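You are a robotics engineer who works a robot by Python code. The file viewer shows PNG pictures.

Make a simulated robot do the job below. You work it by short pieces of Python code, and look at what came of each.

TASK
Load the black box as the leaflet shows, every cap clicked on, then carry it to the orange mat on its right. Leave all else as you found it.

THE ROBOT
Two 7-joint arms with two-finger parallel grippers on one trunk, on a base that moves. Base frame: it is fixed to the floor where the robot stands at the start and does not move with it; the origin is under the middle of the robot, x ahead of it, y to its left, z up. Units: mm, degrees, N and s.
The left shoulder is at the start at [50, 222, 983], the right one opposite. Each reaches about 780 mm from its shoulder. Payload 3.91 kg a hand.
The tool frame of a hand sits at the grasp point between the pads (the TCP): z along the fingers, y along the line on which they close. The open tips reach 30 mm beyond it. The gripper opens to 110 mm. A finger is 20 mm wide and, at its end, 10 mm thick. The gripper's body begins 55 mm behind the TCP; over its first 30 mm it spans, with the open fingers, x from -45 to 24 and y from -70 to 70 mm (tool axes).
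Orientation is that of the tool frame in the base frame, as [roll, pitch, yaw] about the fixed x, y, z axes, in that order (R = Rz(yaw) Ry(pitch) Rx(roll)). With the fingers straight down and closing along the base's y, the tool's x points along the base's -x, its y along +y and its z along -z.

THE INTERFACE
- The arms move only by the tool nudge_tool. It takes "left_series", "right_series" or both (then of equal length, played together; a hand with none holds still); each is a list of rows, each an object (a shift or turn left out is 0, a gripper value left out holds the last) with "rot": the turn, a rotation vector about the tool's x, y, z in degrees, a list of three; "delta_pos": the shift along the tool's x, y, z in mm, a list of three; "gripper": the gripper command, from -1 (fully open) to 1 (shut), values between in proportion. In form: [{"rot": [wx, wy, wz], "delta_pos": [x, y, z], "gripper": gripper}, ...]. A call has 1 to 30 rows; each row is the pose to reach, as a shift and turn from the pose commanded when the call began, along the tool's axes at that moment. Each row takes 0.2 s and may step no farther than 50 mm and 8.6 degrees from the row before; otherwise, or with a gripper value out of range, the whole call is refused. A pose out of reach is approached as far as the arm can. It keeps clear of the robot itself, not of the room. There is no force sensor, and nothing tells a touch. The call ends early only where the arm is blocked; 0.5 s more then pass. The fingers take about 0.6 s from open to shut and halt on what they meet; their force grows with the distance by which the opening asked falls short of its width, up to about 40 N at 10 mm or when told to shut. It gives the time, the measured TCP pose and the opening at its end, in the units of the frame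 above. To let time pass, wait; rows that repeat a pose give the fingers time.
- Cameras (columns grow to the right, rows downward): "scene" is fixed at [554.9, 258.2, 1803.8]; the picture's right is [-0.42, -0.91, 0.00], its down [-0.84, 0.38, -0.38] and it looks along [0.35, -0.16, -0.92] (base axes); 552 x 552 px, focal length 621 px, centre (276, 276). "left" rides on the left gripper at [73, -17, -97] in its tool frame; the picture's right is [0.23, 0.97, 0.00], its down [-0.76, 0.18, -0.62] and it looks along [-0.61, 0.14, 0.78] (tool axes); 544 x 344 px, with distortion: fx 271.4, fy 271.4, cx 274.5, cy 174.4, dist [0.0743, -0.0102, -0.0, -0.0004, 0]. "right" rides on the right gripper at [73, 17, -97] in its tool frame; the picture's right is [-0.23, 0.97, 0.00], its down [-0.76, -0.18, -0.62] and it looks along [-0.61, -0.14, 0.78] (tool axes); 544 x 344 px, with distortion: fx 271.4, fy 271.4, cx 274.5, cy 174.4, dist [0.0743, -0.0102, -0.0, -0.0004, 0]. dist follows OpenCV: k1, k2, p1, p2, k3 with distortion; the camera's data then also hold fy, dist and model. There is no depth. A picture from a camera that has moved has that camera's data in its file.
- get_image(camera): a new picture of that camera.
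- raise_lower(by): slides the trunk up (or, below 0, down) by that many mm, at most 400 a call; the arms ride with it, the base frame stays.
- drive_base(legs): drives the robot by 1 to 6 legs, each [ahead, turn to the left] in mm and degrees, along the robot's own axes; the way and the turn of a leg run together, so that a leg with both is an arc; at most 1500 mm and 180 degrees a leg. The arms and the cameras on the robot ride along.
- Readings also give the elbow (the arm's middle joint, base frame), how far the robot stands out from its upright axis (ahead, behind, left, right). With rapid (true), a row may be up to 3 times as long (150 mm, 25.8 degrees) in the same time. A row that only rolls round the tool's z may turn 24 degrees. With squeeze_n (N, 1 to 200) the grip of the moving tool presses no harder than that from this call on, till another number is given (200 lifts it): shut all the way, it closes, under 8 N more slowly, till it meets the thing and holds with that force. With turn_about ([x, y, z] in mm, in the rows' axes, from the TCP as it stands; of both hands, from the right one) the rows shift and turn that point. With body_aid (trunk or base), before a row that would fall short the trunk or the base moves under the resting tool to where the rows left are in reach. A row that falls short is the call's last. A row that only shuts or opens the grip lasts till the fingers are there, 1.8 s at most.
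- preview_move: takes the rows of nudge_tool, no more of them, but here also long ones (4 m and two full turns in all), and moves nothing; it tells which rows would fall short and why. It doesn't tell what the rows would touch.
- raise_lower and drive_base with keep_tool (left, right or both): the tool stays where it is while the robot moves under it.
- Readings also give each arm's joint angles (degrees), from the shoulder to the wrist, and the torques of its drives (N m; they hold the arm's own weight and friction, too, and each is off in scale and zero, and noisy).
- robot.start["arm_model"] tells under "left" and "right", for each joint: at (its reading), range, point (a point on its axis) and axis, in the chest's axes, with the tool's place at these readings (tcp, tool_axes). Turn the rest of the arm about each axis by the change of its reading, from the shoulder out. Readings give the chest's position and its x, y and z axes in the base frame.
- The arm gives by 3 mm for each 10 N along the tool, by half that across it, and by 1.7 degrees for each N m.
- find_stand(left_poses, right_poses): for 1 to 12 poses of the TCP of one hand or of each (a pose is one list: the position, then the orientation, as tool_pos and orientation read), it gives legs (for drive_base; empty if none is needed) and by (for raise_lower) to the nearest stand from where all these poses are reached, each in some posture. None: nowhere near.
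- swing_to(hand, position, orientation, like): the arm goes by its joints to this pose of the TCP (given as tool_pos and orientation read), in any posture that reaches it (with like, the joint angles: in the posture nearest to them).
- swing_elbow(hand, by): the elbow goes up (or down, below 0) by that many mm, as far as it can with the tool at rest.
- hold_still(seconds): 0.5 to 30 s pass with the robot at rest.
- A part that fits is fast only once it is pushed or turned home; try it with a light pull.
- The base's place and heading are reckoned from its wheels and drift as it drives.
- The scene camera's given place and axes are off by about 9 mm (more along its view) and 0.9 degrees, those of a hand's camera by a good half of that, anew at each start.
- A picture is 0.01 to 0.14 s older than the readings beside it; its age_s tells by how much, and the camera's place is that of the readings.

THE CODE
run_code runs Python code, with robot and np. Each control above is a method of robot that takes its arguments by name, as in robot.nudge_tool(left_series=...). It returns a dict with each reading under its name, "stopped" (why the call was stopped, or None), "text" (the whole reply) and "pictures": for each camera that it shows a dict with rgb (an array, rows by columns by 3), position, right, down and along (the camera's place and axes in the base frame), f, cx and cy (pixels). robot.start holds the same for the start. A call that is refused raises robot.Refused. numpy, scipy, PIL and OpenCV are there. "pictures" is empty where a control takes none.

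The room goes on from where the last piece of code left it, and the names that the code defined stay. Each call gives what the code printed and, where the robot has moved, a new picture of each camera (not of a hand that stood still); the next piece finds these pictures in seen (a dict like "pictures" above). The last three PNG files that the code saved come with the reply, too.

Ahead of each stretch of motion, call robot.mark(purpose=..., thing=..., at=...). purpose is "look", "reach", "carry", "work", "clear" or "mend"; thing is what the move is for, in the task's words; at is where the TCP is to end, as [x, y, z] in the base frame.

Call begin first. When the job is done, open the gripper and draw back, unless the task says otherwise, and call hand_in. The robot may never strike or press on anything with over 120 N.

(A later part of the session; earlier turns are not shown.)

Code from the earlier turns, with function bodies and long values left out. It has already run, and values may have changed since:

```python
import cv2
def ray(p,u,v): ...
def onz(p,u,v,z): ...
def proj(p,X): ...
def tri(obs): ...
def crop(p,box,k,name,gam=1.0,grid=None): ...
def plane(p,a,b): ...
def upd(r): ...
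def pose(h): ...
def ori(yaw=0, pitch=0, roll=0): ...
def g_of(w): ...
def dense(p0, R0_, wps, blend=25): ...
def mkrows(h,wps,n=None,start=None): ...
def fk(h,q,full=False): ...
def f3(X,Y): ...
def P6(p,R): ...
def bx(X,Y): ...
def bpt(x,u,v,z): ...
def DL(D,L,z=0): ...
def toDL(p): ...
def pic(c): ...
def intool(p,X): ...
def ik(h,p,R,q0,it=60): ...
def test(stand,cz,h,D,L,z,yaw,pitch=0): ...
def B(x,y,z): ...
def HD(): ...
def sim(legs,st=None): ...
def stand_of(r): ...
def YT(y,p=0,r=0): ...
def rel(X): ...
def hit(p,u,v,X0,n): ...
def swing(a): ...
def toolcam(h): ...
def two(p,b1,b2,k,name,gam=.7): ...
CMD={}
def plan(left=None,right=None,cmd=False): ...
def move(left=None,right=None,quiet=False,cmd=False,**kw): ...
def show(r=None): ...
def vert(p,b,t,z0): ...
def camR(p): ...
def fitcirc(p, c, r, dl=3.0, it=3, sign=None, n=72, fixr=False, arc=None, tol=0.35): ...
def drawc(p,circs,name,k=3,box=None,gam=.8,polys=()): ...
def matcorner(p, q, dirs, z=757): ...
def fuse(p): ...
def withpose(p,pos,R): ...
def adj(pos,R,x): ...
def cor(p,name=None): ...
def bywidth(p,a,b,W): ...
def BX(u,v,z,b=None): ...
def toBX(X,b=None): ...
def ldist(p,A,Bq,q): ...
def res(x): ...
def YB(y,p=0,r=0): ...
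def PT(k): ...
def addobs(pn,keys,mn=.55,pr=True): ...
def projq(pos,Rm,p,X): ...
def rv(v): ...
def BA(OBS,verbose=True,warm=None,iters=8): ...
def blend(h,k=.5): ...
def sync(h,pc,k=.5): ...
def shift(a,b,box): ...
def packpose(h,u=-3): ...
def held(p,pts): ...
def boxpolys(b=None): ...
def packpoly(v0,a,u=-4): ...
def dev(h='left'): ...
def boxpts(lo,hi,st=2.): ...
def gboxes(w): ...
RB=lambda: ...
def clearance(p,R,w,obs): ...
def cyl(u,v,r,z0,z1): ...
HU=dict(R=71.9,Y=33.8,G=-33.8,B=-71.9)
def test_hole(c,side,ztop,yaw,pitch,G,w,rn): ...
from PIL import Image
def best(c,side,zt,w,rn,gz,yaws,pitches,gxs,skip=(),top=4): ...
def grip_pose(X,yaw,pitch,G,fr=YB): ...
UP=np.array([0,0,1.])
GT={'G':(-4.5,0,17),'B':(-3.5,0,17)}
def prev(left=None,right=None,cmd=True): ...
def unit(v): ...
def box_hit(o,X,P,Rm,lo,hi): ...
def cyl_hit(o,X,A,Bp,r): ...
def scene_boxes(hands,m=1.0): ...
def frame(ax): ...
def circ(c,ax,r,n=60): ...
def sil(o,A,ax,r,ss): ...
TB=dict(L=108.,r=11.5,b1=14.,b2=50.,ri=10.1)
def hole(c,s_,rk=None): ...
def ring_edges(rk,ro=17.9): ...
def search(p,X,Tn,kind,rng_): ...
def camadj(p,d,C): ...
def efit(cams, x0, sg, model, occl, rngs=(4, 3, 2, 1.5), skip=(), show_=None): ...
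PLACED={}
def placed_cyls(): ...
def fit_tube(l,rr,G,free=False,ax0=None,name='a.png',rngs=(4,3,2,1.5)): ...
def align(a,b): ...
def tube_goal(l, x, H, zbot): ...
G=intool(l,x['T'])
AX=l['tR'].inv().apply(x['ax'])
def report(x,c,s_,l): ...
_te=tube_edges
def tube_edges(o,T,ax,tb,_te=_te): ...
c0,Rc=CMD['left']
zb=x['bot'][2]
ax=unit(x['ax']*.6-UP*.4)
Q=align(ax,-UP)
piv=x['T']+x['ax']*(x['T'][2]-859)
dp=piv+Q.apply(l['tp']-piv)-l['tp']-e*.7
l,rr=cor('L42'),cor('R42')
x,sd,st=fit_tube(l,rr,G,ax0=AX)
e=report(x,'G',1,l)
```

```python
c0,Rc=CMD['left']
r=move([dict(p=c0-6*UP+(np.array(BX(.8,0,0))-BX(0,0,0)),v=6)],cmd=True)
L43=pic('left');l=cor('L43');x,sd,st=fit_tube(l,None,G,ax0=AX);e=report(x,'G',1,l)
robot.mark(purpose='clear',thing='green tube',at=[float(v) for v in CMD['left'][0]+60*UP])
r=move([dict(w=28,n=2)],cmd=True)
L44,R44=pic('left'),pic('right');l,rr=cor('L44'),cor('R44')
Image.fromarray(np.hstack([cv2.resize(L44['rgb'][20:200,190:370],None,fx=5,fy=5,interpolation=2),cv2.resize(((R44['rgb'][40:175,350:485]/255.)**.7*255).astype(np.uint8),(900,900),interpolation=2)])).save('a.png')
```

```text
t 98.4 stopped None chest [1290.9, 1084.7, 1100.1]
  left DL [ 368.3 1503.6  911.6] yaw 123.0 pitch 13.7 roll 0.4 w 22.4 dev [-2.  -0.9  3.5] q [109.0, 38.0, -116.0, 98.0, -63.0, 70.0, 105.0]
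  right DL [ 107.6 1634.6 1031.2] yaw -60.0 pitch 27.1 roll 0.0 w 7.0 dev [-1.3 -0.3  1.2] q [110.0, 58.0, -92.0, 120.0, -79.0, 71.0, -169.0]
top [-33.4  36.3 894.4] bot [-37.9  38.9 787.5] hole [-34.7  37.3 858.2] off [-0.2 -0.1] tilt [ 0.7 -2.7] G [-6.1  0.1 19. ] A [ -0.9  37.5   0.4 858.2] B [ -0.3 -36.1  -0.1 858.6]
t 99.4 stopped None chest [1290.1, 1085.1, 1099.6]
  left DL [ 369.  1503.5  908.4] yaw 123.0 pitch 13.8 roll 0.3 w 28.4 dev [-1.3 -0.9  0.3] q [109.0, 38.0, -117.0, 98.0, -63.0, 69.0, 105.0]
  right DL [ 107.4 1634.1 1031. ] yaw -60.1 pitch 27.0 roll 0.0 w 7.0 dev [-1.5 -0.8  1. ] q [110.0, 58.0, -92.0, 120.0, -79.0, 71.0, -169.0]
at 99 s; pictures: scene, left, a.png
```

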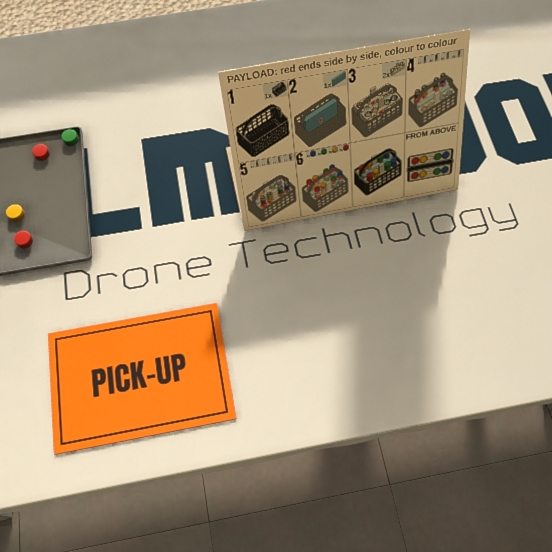

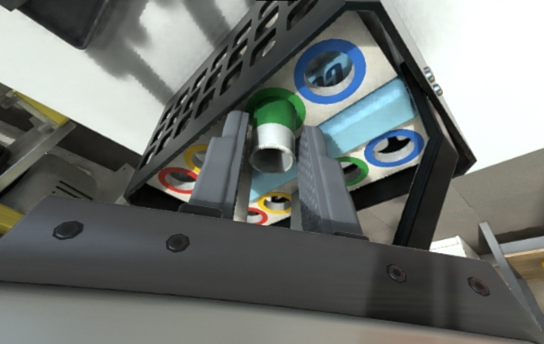

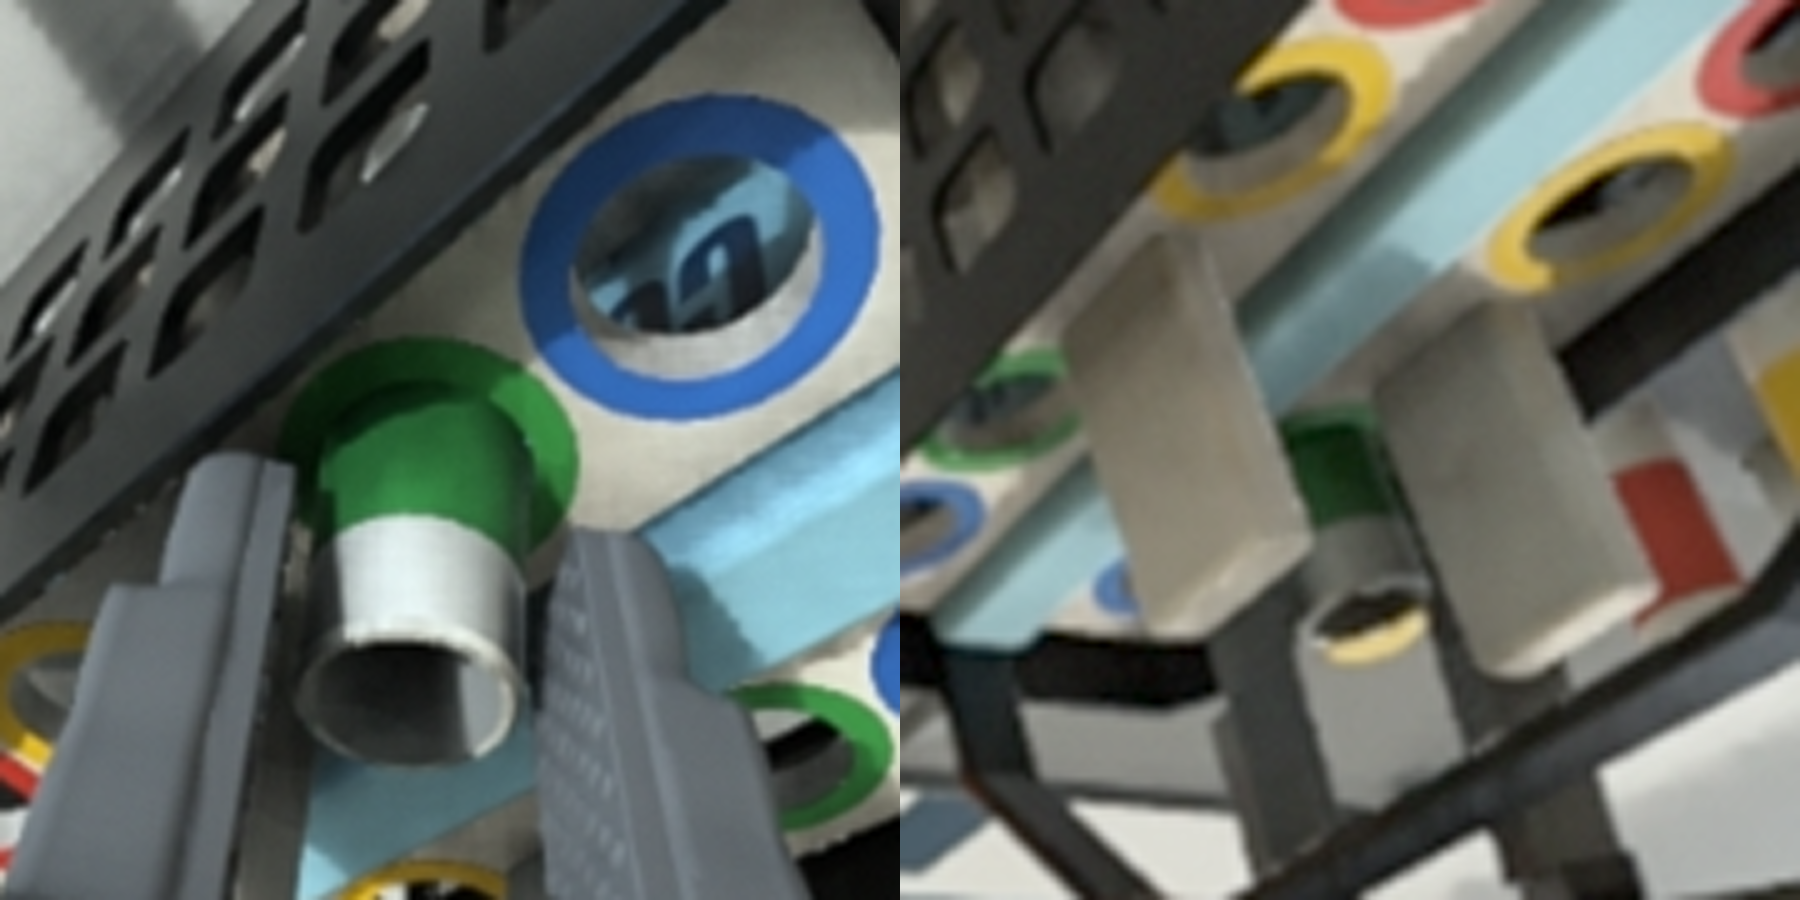

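```python
x,sd,st=fit_tube(l,rr,intool(l,np.r_[hole('G',1)[:2],896]));e=report(x,'G',1,l)
RK={1:x['A'].copy(),-1:x['B'].copy()};PLACED['G',1]=dict(z=896,r=12)
def to_tube(key,yaw,pitch,Gd,side=1,name=''):
    c0,Rc=CMD['left'];p,R=grip_pose(PT(key),yaw,pitch,Gd)
    robot.mark(purpose='reach',thing=name,at=[float(v) for v in p])
    u,v,z=toBX(c0)
    if side>0: w=[dict(p=c0+50*UP,v=26),dict(p=BX(u,v+50,975),v=36)]
    else: w=[dict(p=c0+40*UP,v=26),dict(p=BX(u,v,1005),v=40),dict(p=BX(u,-10,1010),v=40),dict(p=BX(u,80,1000),v=42)]
    return w+[dict(p=p+45*UP,R=R,w=40,v=42),dict(p=p+18*UP,v=20)]
sync('left',l,.4)
w=to_tube('tB1',136,15,GT['B'],1,'blue tube');print(robot.preview_move(**plan(w,None,True))['text'][:200])
```

```text
top [-35.5  38.  896.5] bot [-35.7  38.9 789.5] hole [-35.1  37.3 859.5] off [-0.4  1. ] tilt [ 0.4 -0.2] G [-5.   0.  13.3] A [ -1.3  37.6   0.4 859.5] B [ -0.5 -36.5  -0.1 859.5]
every row is in reach
at 99 s; pictures: scene, a.png
```

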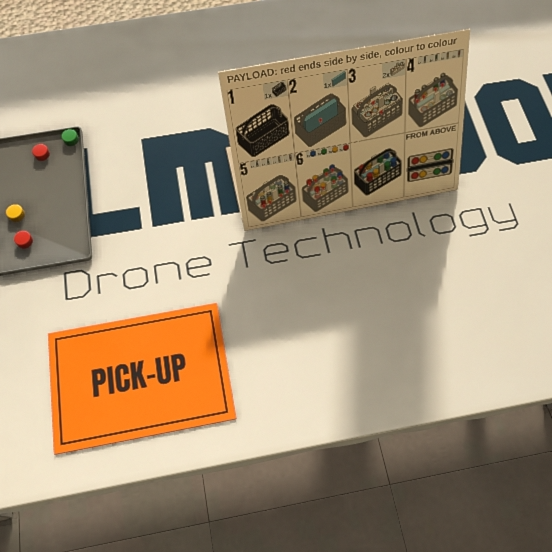

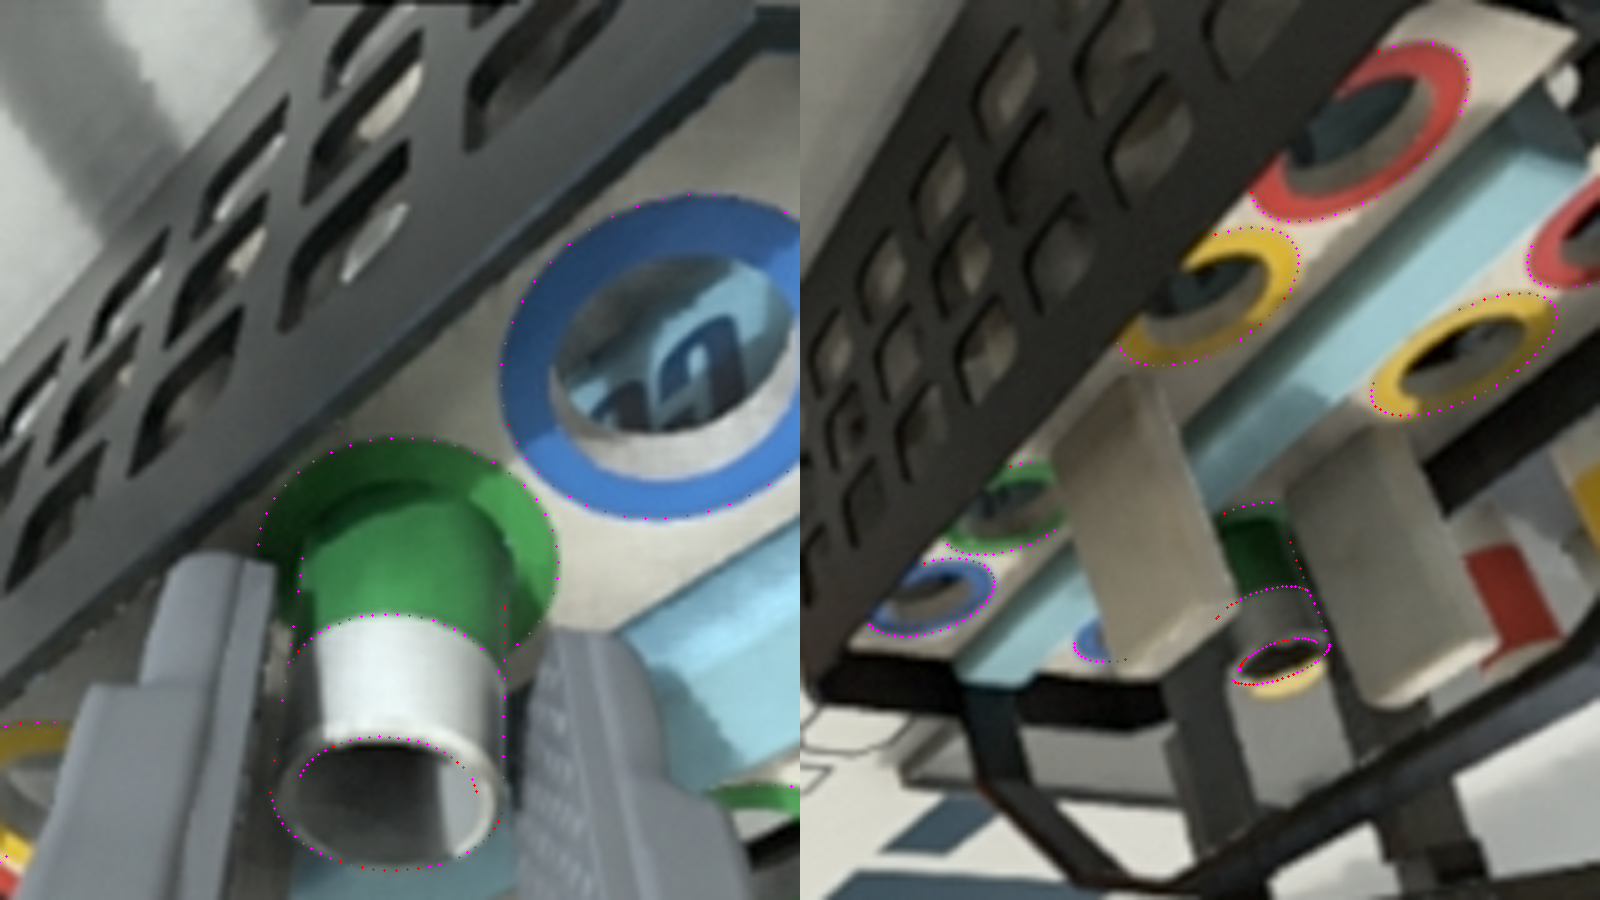

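```python
r=move(w,cmd=True)
L45,R45=pic('left'),pic('right');l,rr=cor('L45'),cor('R45')
def see_tube(l,key,name='a.png'):
    # a free tube standing in the holder
    x0=dict(T=PT(key),t=np.zeros(2));sg=dict(T=[1.5,1.5,.6],t=1.)
    axf=lambda x:unit([x['t'][0]/57.3,x['t'][1]/57.3,-1])
    model=lambda x,i,o:[(X,Tn,v&(X[:,2]>795),k) for X,Tn,v,k in _te(o,x['T'],axf(x),TB)]
    oth=[(PT(k),PT(k)-105*UP,12.5,()) for k in LEFT_T if k!=key]
    x,sd,st=efit([l],x0,sg,model,lambda x:(scene_boxes([l]),oth),show_=(PT(key)-20*UP,name))
    print(key,'at',toDL(x['T']),'map',toDL(PT(key)),'tilt',x['t'].round(1),'in tool',intool(l,x['T']).round(1));return x
LEFT_T=['tR1','tY1','tB1','tG2','tB2','tR2','tY2']
xt=see_tube(l,'tB1')
crop(L45,(300,40,544,260),5,'b.png',.7)
```

```text
t 101.7 stopped None chest [1293.3, 1085.1, 1100.6]
  left DL [ 538.1 1602.3  897.2] yaw 135.1 pitch 15.0 roll 0.4 w 40.2 dev [-1.   0.2 -1.5] q [117.0, 82.0, -123.0, 134.0, -79.0, 76.0, 116.0]
  right DL [ 107.4 1634.1 1030.9] yaw -60.1 pitch 27.0 roll 0.0 w 7.0 dev [-1.5 -0.8  0.9] q [110.0, 58.0, -92.0, 120.0, -79.0, 70.0, -169.0]
tB1 at [ 534.7 1607.   865.2] map [ 533.6 1607.5  865.2] tilt [-0.4  0.3] in tool [ 2.3 -0.3 32.8]
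at 102 s; pictures: scene, left, a.png, b.png
```

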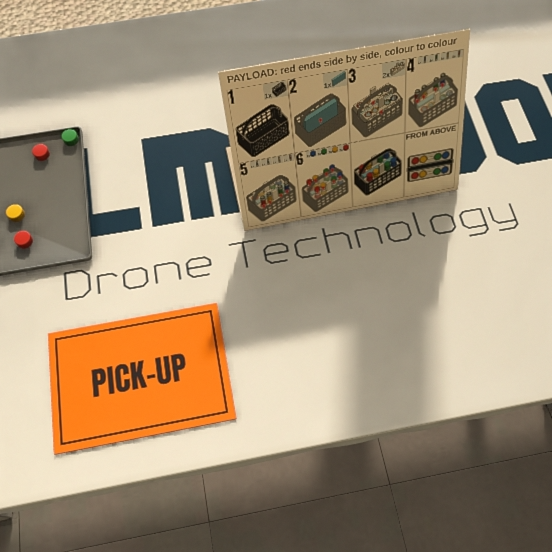

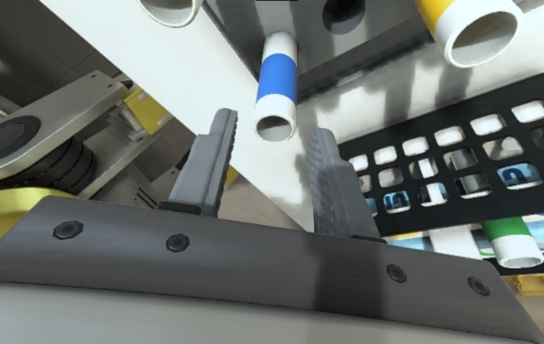

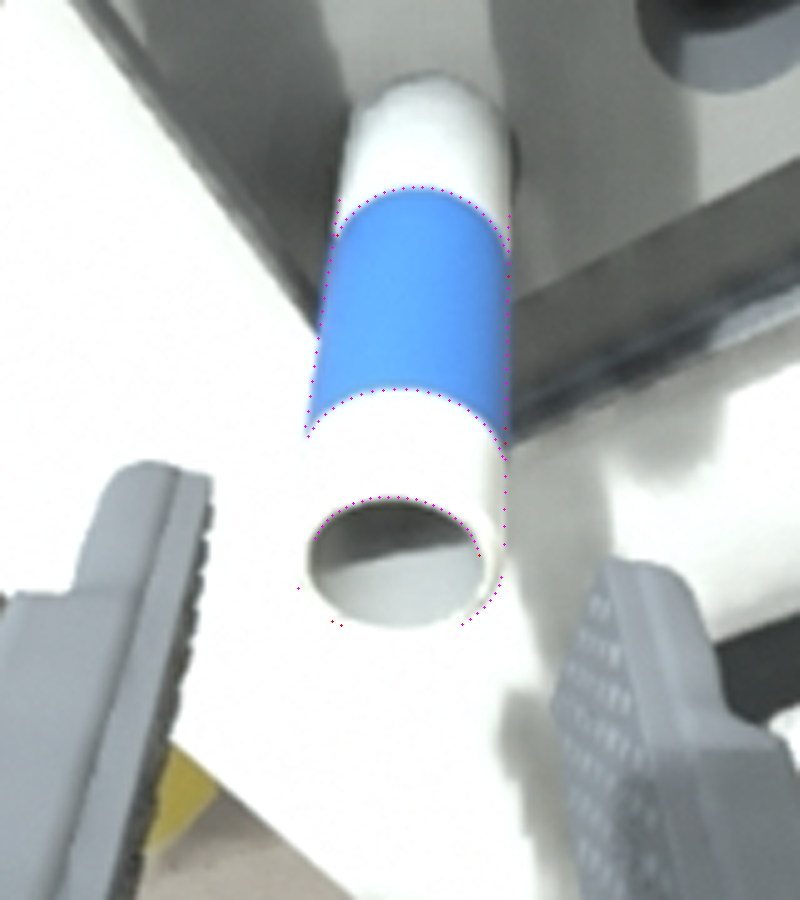

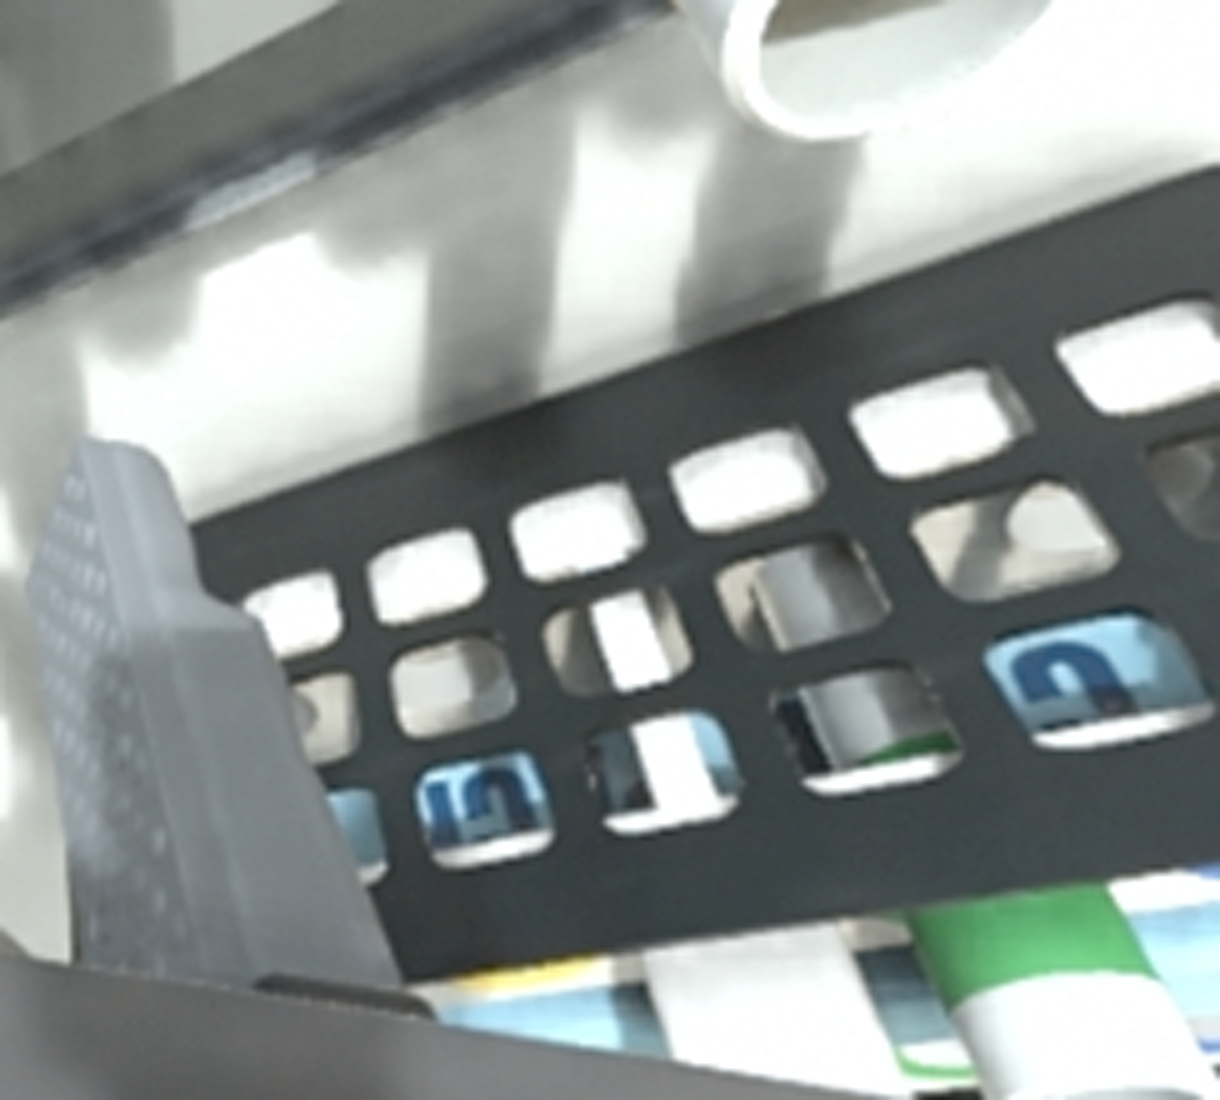

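```python
def snap(right=True):
    l=cor(pic('left'));rr=cor(pic('right')) if right else None;return l,rr
def pick_tube(key,xt,l,yaw,pitch,Gd):
    sync('left',l,.5);p,R=grip_pose((xt['T']+PT(key))/2,yaw,pitch,Gd)
    move([dict(p=p,R=R,w=36,v=18)],cmd=True,quiet=True)
    l,_=snap(False);xt=see_tube(l,key);g=intool(l,xt['T'])
    if not(abs(g[0]-Gd[0])<2.2 and abs(g[1])<2.2 and abs(g[2]-Gd[2])<2.6): print('off',g);return None
    move([dict(w=0,n=1)],cmd=True,quiet=True)
    l,_=snap(False);xt=see_tube(l,key);xt['ax']=unit([*(xt['t']/57.3),-1]);print('w',l['w'])
    HT.update(G=intool(l,xt['T']),AX=l['tR'].inv().apply(xt['ax']));LEFT_T.remove(key);sync('left',l,.4);return l
HT={}
def held_pose(H,zbot,yaw,pitch):
    R=YB(yaw,pitch);R=align(R.apply(HT['AX']),-UP)*R;return np.r_[H[:2],zbot+TB['L']]-R.apply(HT['G']),R
def carry_tube(c,s_,yaw,pitch,name,zc=882,pre=None):
    p0=CMD['left'][0].copy();H=hole(c,s_);p,R=held_pose(H,865,yaw,pitch);off=p-np.r_[H[:2],865]
    robot.mark(purpose='carry',thing=name,at=[float(v) for v in p-76*UP])
    w=[dict(p=p0+42*UP,v=22)]+(pre or [])
    if s_>0: w+=[dict(p=np.array(BX(HU[c],105,zc+2))+off,R=R,v=42),dict(p=p+(zc-865)*UP,v=28),dict(p=p,v=10)]
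    else: w+=[dict(p=np.array(BX(HU[c],60,975))+off,R=R,v=44),dict(p=np.array(BX(HU[c],-30,975))+off,v=36),dict(p=p+95*UP,v=20),dict(p=p+20*UP,v=36),dict(p=p,v=12)]
    return w
def look_tube(c,s_):
    l,rr=snap();x,sd,st=fit_tube(l,rr,HT['G'],ax0=HT['AX']);e=report(x,c,s_,l);e[2]=0
    HT.update(G=intool(l,x['T']),AX=l['tR'].inv().apply(x['ax'])) if x['bot'][2]>845 else None
    for k,n in((1,'A'),(-1,'B')): RK[k]=RK[k]*.4+x[n]*.6
    print('dev',dev().round(1));return l,x,e
l=pick_tube('tB1',xt,l,136,15,GT['B'])
if l is not None:
    p0=CMD['left'][0]
    w=carry_tube('B',1,136,15,'blue tube',pre=[dict(p=p0+DL(-25,-25,85)-DL(0,0,0),v=36)])
    t=robot.preview_move(**plan(w,None,True))['text'];print(t[:200])
    if t.startswith('every'):
        move(w,cmd=True);l,x,e=look_tube('B',1)
```

```text
tB1 at [ 533.2 1608.   864.6] map [ 533.6 1607.5  865.2] tilt [-0.1  0.1] in tool [-4.3  0.1 18.9]
tB1 at [ 533.9 1607.4  864.5] map [ 533.6 1607.5  865.2] tilt [0.2 0.4] in tool [-4.1  0.1 18.2]
w 22.8
every row is in reach
t 105.6 stopped None chest [1290.6, 1084.6, 1100.4]
  left DL [ 370.9 1466.4  989.7] yaw 135.0 pitch 14.8 roll 0.1 w 22.8 dev [ 1.3 -0.4  1.1] q [114.0, 38.0, -111.0, 89.0, -58.0, 80.0, 111.0]
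  right DL [ 107.6 1634.1 1030.8] yaw -60.1 pitch 27.0 roll 0.0 w 7.0 dev [-1.4 -0.9  0.8] q [110.0, 58.0, -92.0, 120.0, -79.0, 71.0, -169.0]
top [-72.8  38.5 973.3] bot [-71.9  37.4 866.3] hole [-72.2  38.  857.9] off [ 0.4 -0.7] tilt [-0.5  0.6] G [-3.5 -0.1 17.4] A [ -0.3  38.2   0.2 857.9] B [  0.4 -35.6  -0.3 857.9]
dev [ 1.1 -0.7  1.1]
at 106 s; pictures: scene, left, a.png
```

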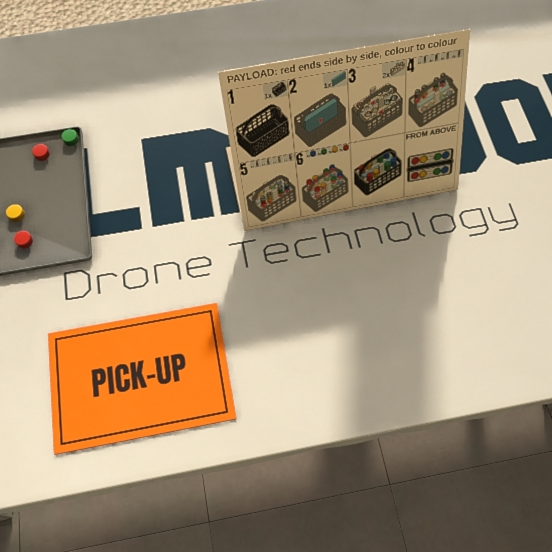

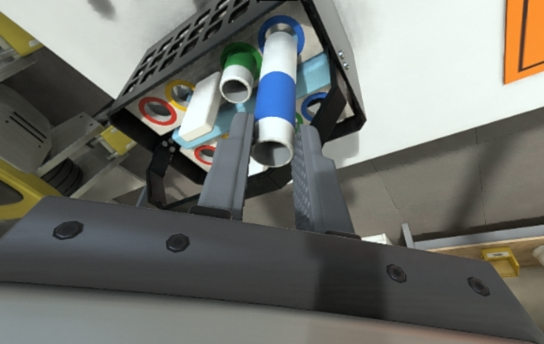

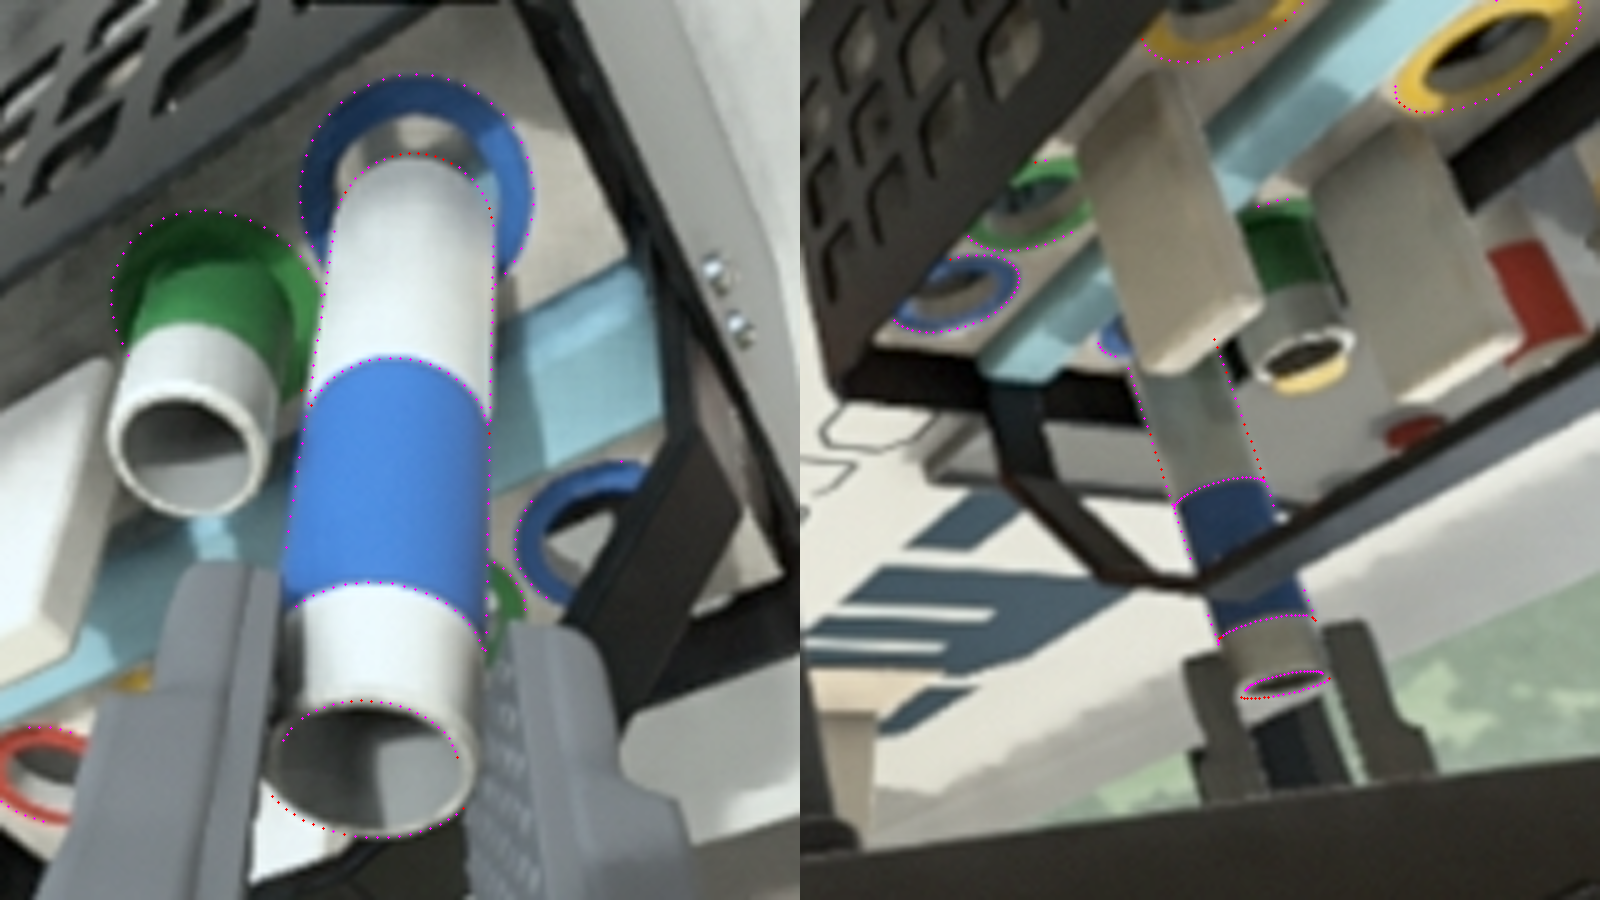

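```python
def corr(l,x,e,kt=.7,ke=1.):
    c0,Rc=CMD['left'];Q=align(unit(x['ax']*kt-UP*(1-kt)),-UP);piv=x['T']+x['ax']*(x['T'][2]-859)
    return c0+piv+Q.apply(l['tp']-piv)-l['tp']-e*ke,Q*Rc
def insert(c,s_,l,x,e):
    n='A' if s_>0 else 'B';g0=HT['G'].copy();d0=dev()
    p,R=corr(l,x,e);h=x['bot'][2]-x[n][3]
    move([dict(p=p-(h-3.5)*UP,R=R,n=1),dict(p=p-(h+10)*UP,v=7)],cmd=True,quiet=True)
    l,x,e=look_tube(c,s_);h=x['bot'][2]-x[n][3]
    if h>-6 or dev()[2]>3.5: print('CAUGHT?',h);return l,x,e,False
    p,R=corr(l,x,e,.6,.7)
    move([dict(p=p-(h+55)*UP,R=R,v=16),dict(p=p-(h+70.5)*UP,v=6)],cmd=True,quiet=True)
    l,x,e=look_tube(c,s_);print('top over rack',round(x['T'][2]-x[n][3],1))
    return l,x,e,x['T'][2]-x[n][3]<40
l,x,e,ok=insert('B',1,l,x,e);print(ok)
```

```text
top [-73.   37.1 954.6] bot [-73.7  37.4 847.6] hole [-73.3  37.3 857.6] off [-0.3  0.1] tilt [ 0.1 -0.4] G [-3.6 -0.1 17.3] A [ -1.4  37.6   0.3 857.6] B [ -0.3 -36.1  -0.2 857.6]
dev [-1.3  0.6  0.6]
top [-73.4  37.  896.3] bot [-73.8  37.9 789.3] hole [-73.2  37.1 859.2] off [-0.4  0.2] tilt [ 0.4 -0.3] G [-4.1  0.  18.3] A [ -1.3  36.9  -0.1 859.2] B [  0.1 -36.3  -0.1 859.3]
dev [ 0.8 -0.4  3.4]
top over rack 37.0
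True
at 108 s; pictures: scene, left, a.png
```

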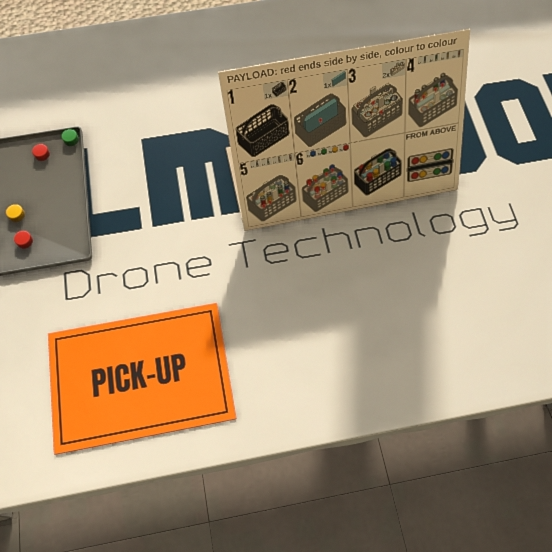

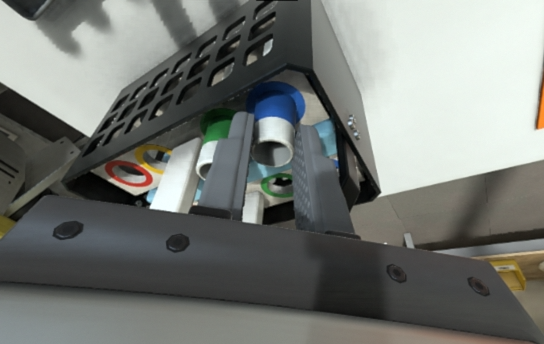

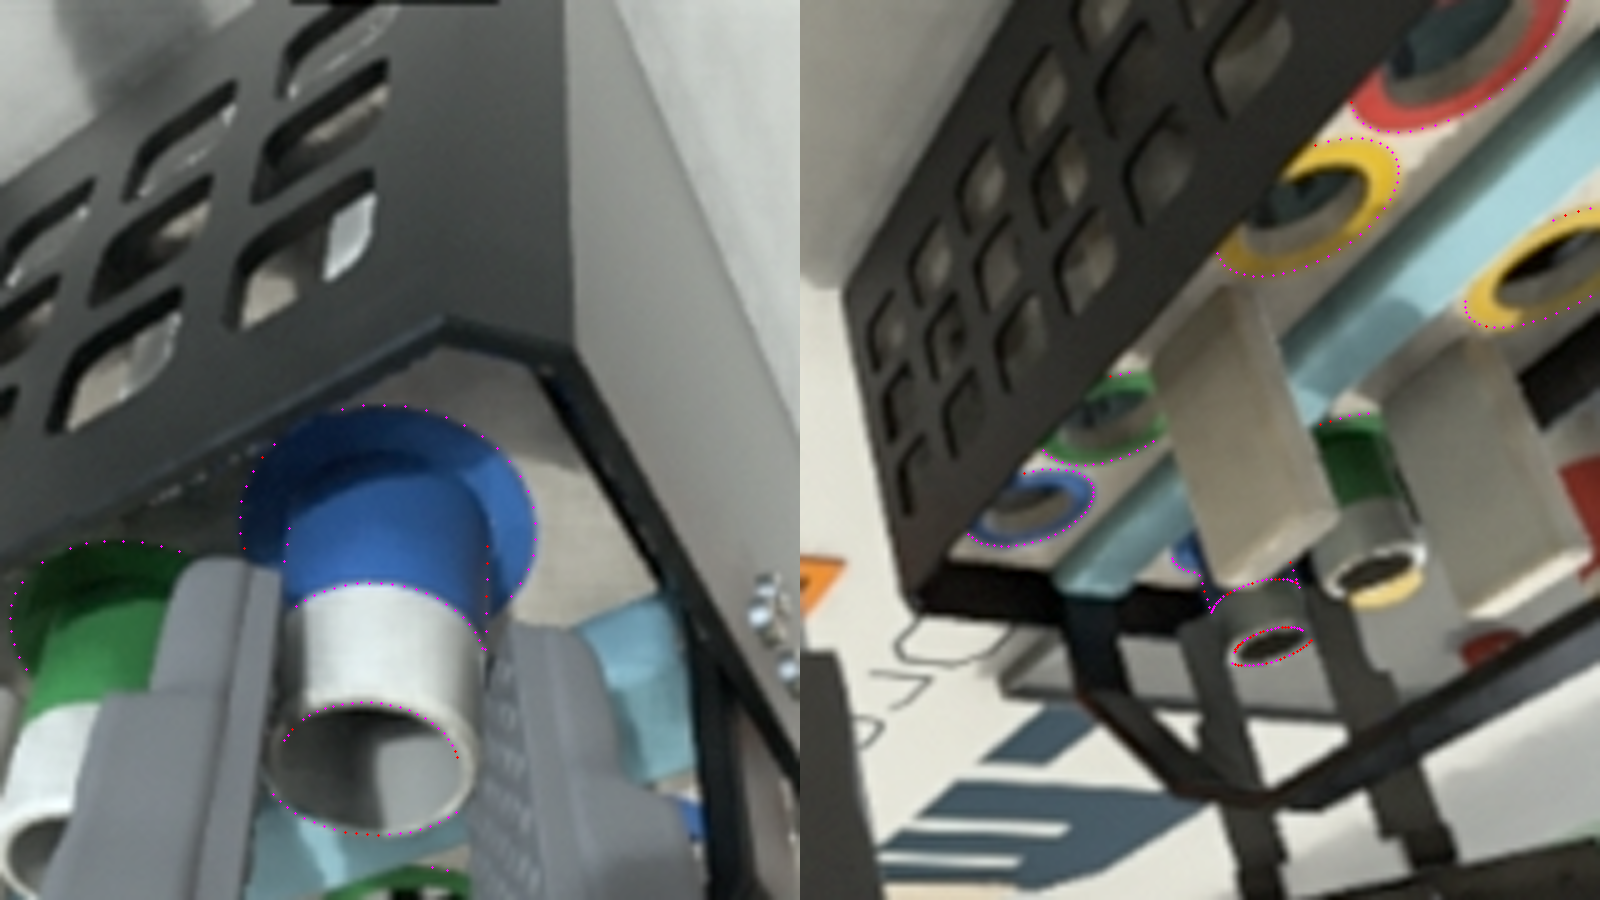

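```python
PLACED['B',1]=dict(z=896,r=12)
GT['Y']=(4.5,0,17);GT['R']=(3.5,0,17)
_mark=robot.mark
def to_tube(key,yaw,pitch,Gd,side=1):
    c0,Rc=CMD['left'];p,R=grip_pose(PT(key),yaw,pitch,Gd);u,v,z=toBX(c0)
    w=[dict(w=28,n=2)]
    if side>0: w+=[dict(p=c0+50*UP,v=26),dict(p=BX(u,v+50,978),v=36)]
    else: w+=[dict(p=c0+40*UP,v=26),dict(p=BX(u,v,1008),v=40),dict(p=BX(u,-10,1012),v=40),dict(p=BX(u,80,1000),v=42)]
    return w+[dict(p=p+45*UP,R=R,w=40,v=42,av=8.2),dict(p=p+18*UP,v=20)],p
for key,yaw,pt in(('tY2',175,-13),('tY2',185,-13),('tY2',195,-13),('tY2',20,-13),('tY2',0,-13),('tY2',56,-13),('tY1',56,-15)):
    w,p=to_tube(key,yaw,pt,GT['Y']);w[-1]['p']=p
    a=plan(w,None,True);print(key,yaw,len(a['left_series']),robot.preview_move(**a)['text'][:230] if len(a['left_series'])<=30 else '')
for yaw in(52,56,60):
    for pt in(-10,-13): print(yaw,pt,test_hole('Y',1,896,yaw,pt,GT['Y'],28,12))
```

```text
tY2 175 14 every row is in reach
tY2 185 15 left hand would fall short: row 13, 14, 15 (row 13: joint 7 at its end (1 is at the shoulder); short by 9.0 mm and 2.0 degrees; another posture of the arm reaches the last pose; with body_aid the robot looks for a place from which
tY2 195 16 left hand would fall short: row 13, 14, 15, 16 (row 13: joint 3, 7 at its end (1 is at the shoulder); short by 15.0 mm and 4.0 degrees; another posture of the arm reaches the last pose; with body_aid the robot looks for a place fr
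tY2 20 23 every row is in reach
tY2 0 25 every row is in reach
tY2 56 18 left hand would fall short: row 15, 16, 17, 18 (row 15: joint 4 at its end (1 is at the shoulder); short by 21.0 mm and 7.0 degrees; the last pose is in reach with the trunk moved by 100.0 mm; with body_aid the robot looks for a p
tY1 56 18 every row is in reach
52 -10 {'handle': 4.1, 'tab': 4.2, 'rim': 7.2, 'pack': 17.9, 'nb': 3.3}
52 -13 {'handle': 6.0, 'tab': 3.7, 'rim': 6.6, 'pack': 17.8, 'nb': 3.1}
56 -10 {'handle': 2.8, 'tab': 5.4, 'rim': 7.2, 'pack': 17.6, 'nb': 4.8}
56 -13 {'handle': 4.6, 'tab': 4.8, 'rim': 6.6, 'pack': 17.4, 'nb': 4.6}
60 -10 {'handle': 1.6, 'tab': 6.5, 'rim': 7.2, 'pack': 17.3, 'nb': 6.2}
60 -13 {'handle': 3.3, 'tab': 5.9, 'rim': 6.6, 'pack': 16.9, 'nb': 6.0}
at 108 s; pictures: scene
```

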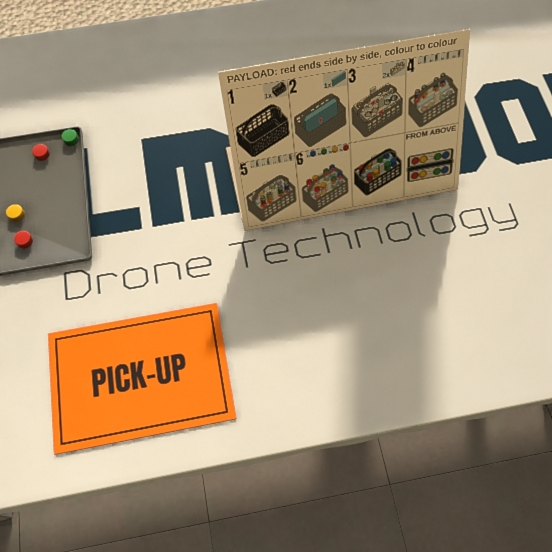

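```python
def go_tube(key,yaw,pt,Gd,side,prevname,name):
    w,p=to_tube(key,yaw,pt,Gd,side)
    t=robot.preview_move(**plan(w,None,True))['text']
    if not t.startswith('every'): print(t[:300]);return None,None
    robot.mark(purpose='clear',thing=prevname,at=[float(v) for v in CMD['left'][0]+50*UP])
    move(w[:1],cmd=True,quiet=True)
    robot.mark(purpose='reach',thing=name,at=[float(v) for v in p])
    move(w[1:],cmd=True);l,_=snap(False);return l,see_tube(l,key)
l,xt=go_tube('tY2',20,-13,GT['Y'],1,'blue tube','yellow tube')
```

```text
t 113.3 stopped None chest [1291.3, 1085.8, 1101.5]
  left DL [ 617.3 1608.7  899.5] yaw 19.1 pitch -13.0 roll 0.0 w 39.5 dev [ 0.8 -0.2  0.8] q [116.0, 112.0, -115.0, 144.0, -93.0, 84.0, -16.0]
  right DL [ 107.4 1634.1 1030.8] yaw -60.1 pitch 27.0 roll 0.0 w 7.0 dev [-1.5 -0.8  0.8] q [110.0, 58.0, -92.0, 120.0, -79.0, 70.0, -169.0]
tY2 at [ 608.1 1606.1  865.4] map [ 608.7 1606.3  865.2] tilt [0.4 0.3] in tool [ 1.9  1.  36.3]
at 113 s; pictures: scene, left, a.png
```

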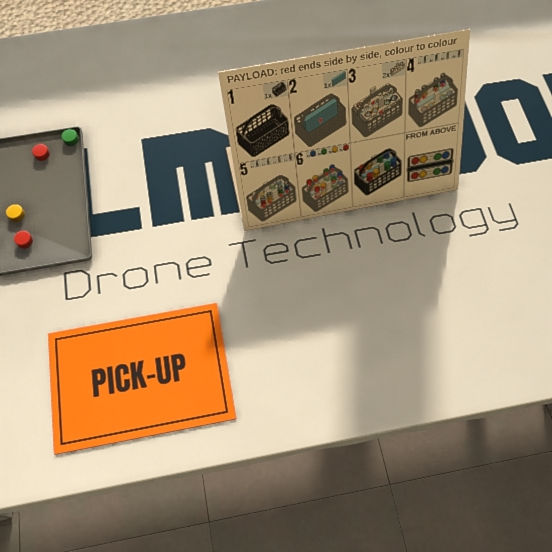

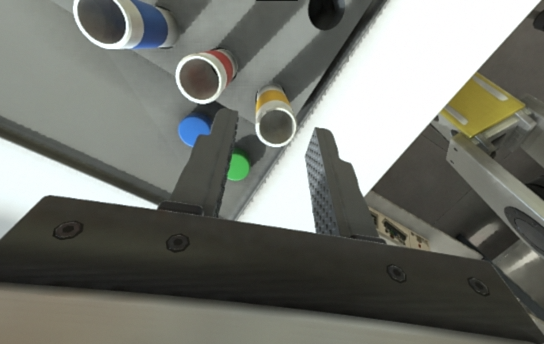

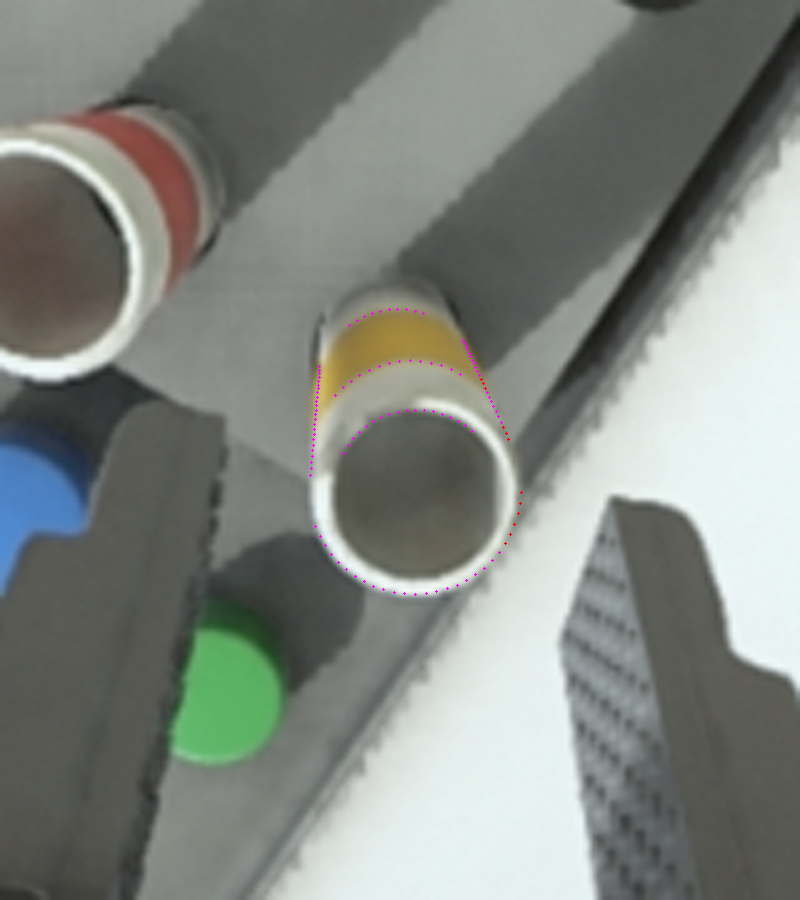

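```python
def pick_carry(key,xt,l,yaw0,pt,Gd,c,s_,yaw,name,pre):
    l=pick_tube(key,xt,l,yaw0,pt,Gd)
    if l is None: return None,None,None
    p0=CMD['left'][0]
    w=carry_tube(c,s_,yaw,pt,name,pre=[dict(p=p0+DL(*q)-DL(0,0,0),v=38) for q in pre])
    t=robot.preview_move(**plan(w,None,True))['text']
    if not t.startswith('every'): print(t[:300]);return None,None,None
    move(w,cmd=True);return look_tube(c,s_)
l,x,e=pick_carry('tY2',xt,l,20,-13,GT['Y'],'Y',1,56,'yellow tube',[(-30,-5,80)])
```

```text
tY2 at [ 609.  1606.2  865.7] map [ 608.7 1606.3  865.2] tilt [0.4 0.3] in tool [ 5.2  0.1 16.2]
tY2 at [ 609.2 1605.7  865.6] map [ 608.7 1606.3  865.2] tilt [0.3 0.8] in tool [ 5.2 -0.4 16.3]
w 22.5
t 117.8 stopped None chest [1290.4, 1085.4, 1101.4]
  left DL [ 370.9 1587.1  986.3] yaw 55.0 pitch -13.3 roll -0.5 w 22.5 dev [ 0.9  1.1 -0.4] q [119.0, 40.0, -106.0, 127.0, -83.0, 76.0, 72.0]
  right DL [ 107.5 1634.2 1030.9] yaw -60.1 pitch 27.0 roll 0.0 w 7.0 dev [-1.4 -0.8  0.9] q [110.0, 58.0, -92.0, 120.0, -79.0, 70.0, -169.0]
top [ 34.1  37.1 971.3] bot [ 34.2  36.9 864.3] hole [ 33.7  37.5 858.9] off [ 0.5 -0.7] tilt [-0.1  0.1] G [ 5.1 -0.3 16.5] A [ -0.1  37.5  -0.  858.9] B [  1.2 -35.7   0.  859. ]
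dev [ 1.2  0.8 -0.4]
at 118 s; pictures: scene, left, a.png
```

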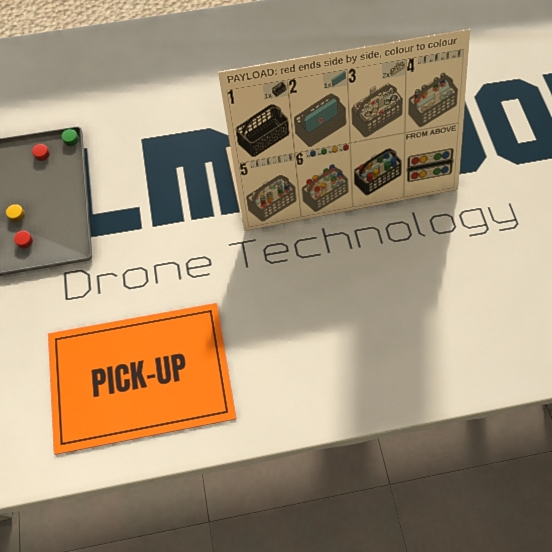

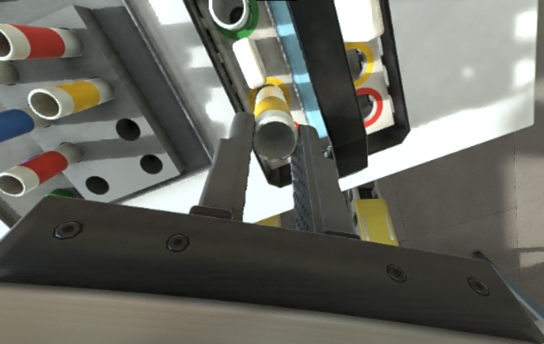

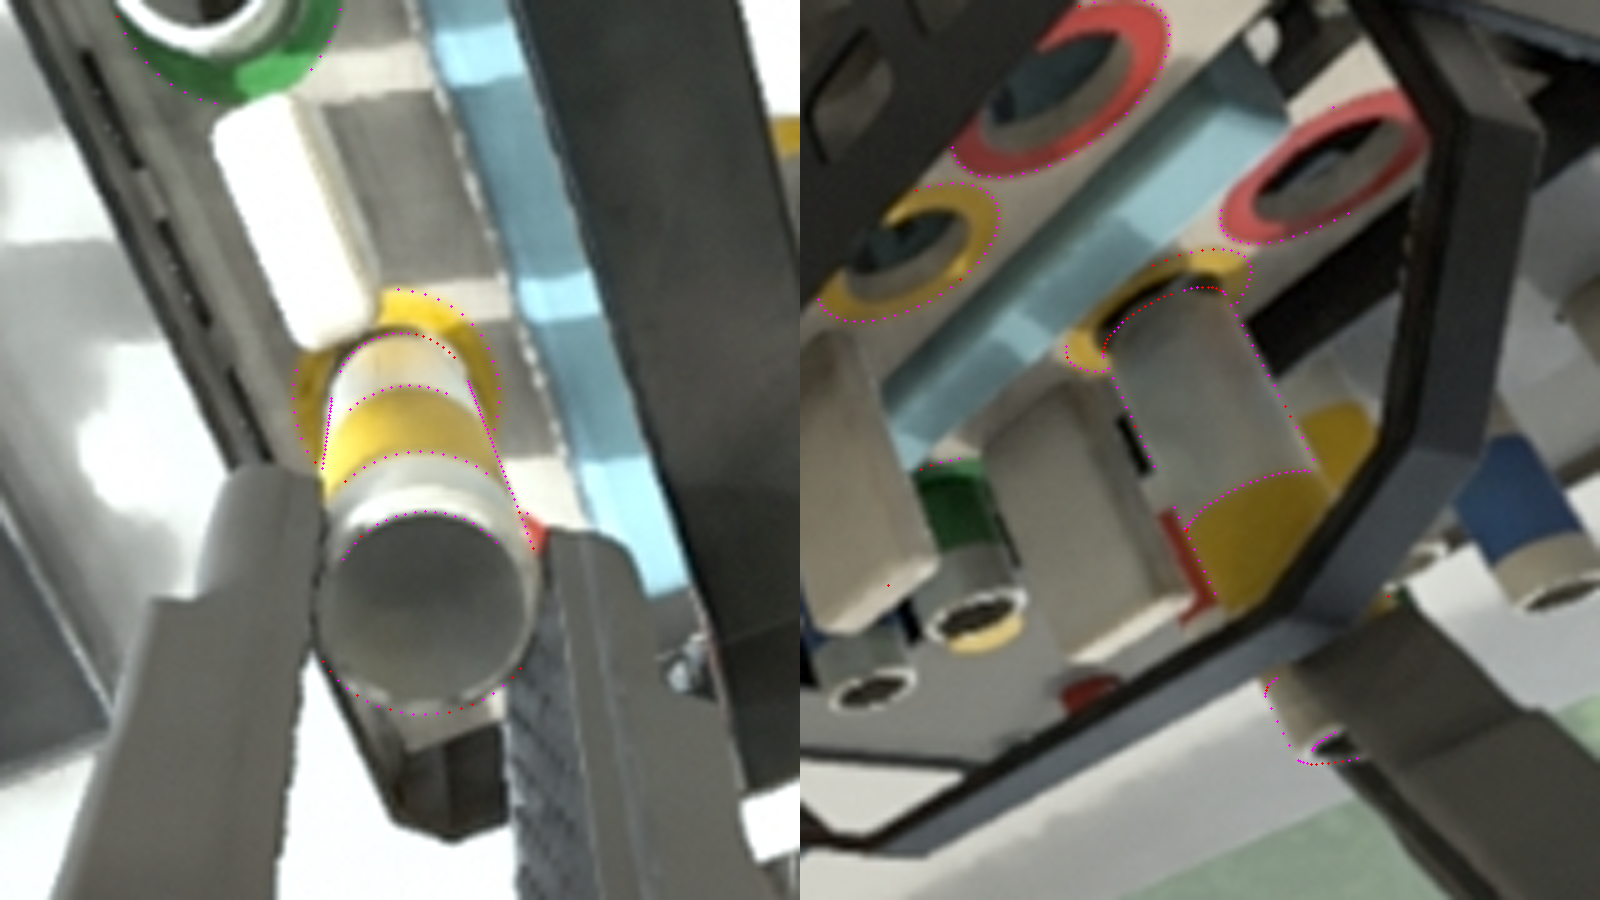

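```python
l,x,e,ok=insert('Y',1,l,x,e);print(ok)
```

```text
top [ 31.7  36.8 956.9] bot [ 31.8  36.8 849.9] hole [ 31.7  36.5 859.2] off [0.1 0.3] tilt [0. 0.] G [ 5.1 -0.3 16.4] A [ -2.1  36.5  -0.1 859.2] B [ -0.8 -36.7  -0.1 859.3]
dev [-1.8 -0.   0.2]
top [ 33.6  35.3 896.2] bot [ 33.8  36.1 789.2] hole [ 33.   36.  858.7] off [ 0.7 -0.4] tilt [ 0.4 -0. ] G [ 5.2 -0.3 16.3] A [ -0.8  36.1  -0.1 858.7] B [  0.1 -37.   -0.1 858.8]
dev [-2.4  1.2  0.5]
top over rack 37.4
True
at 121 s; pictures: scene, left, a.png
```

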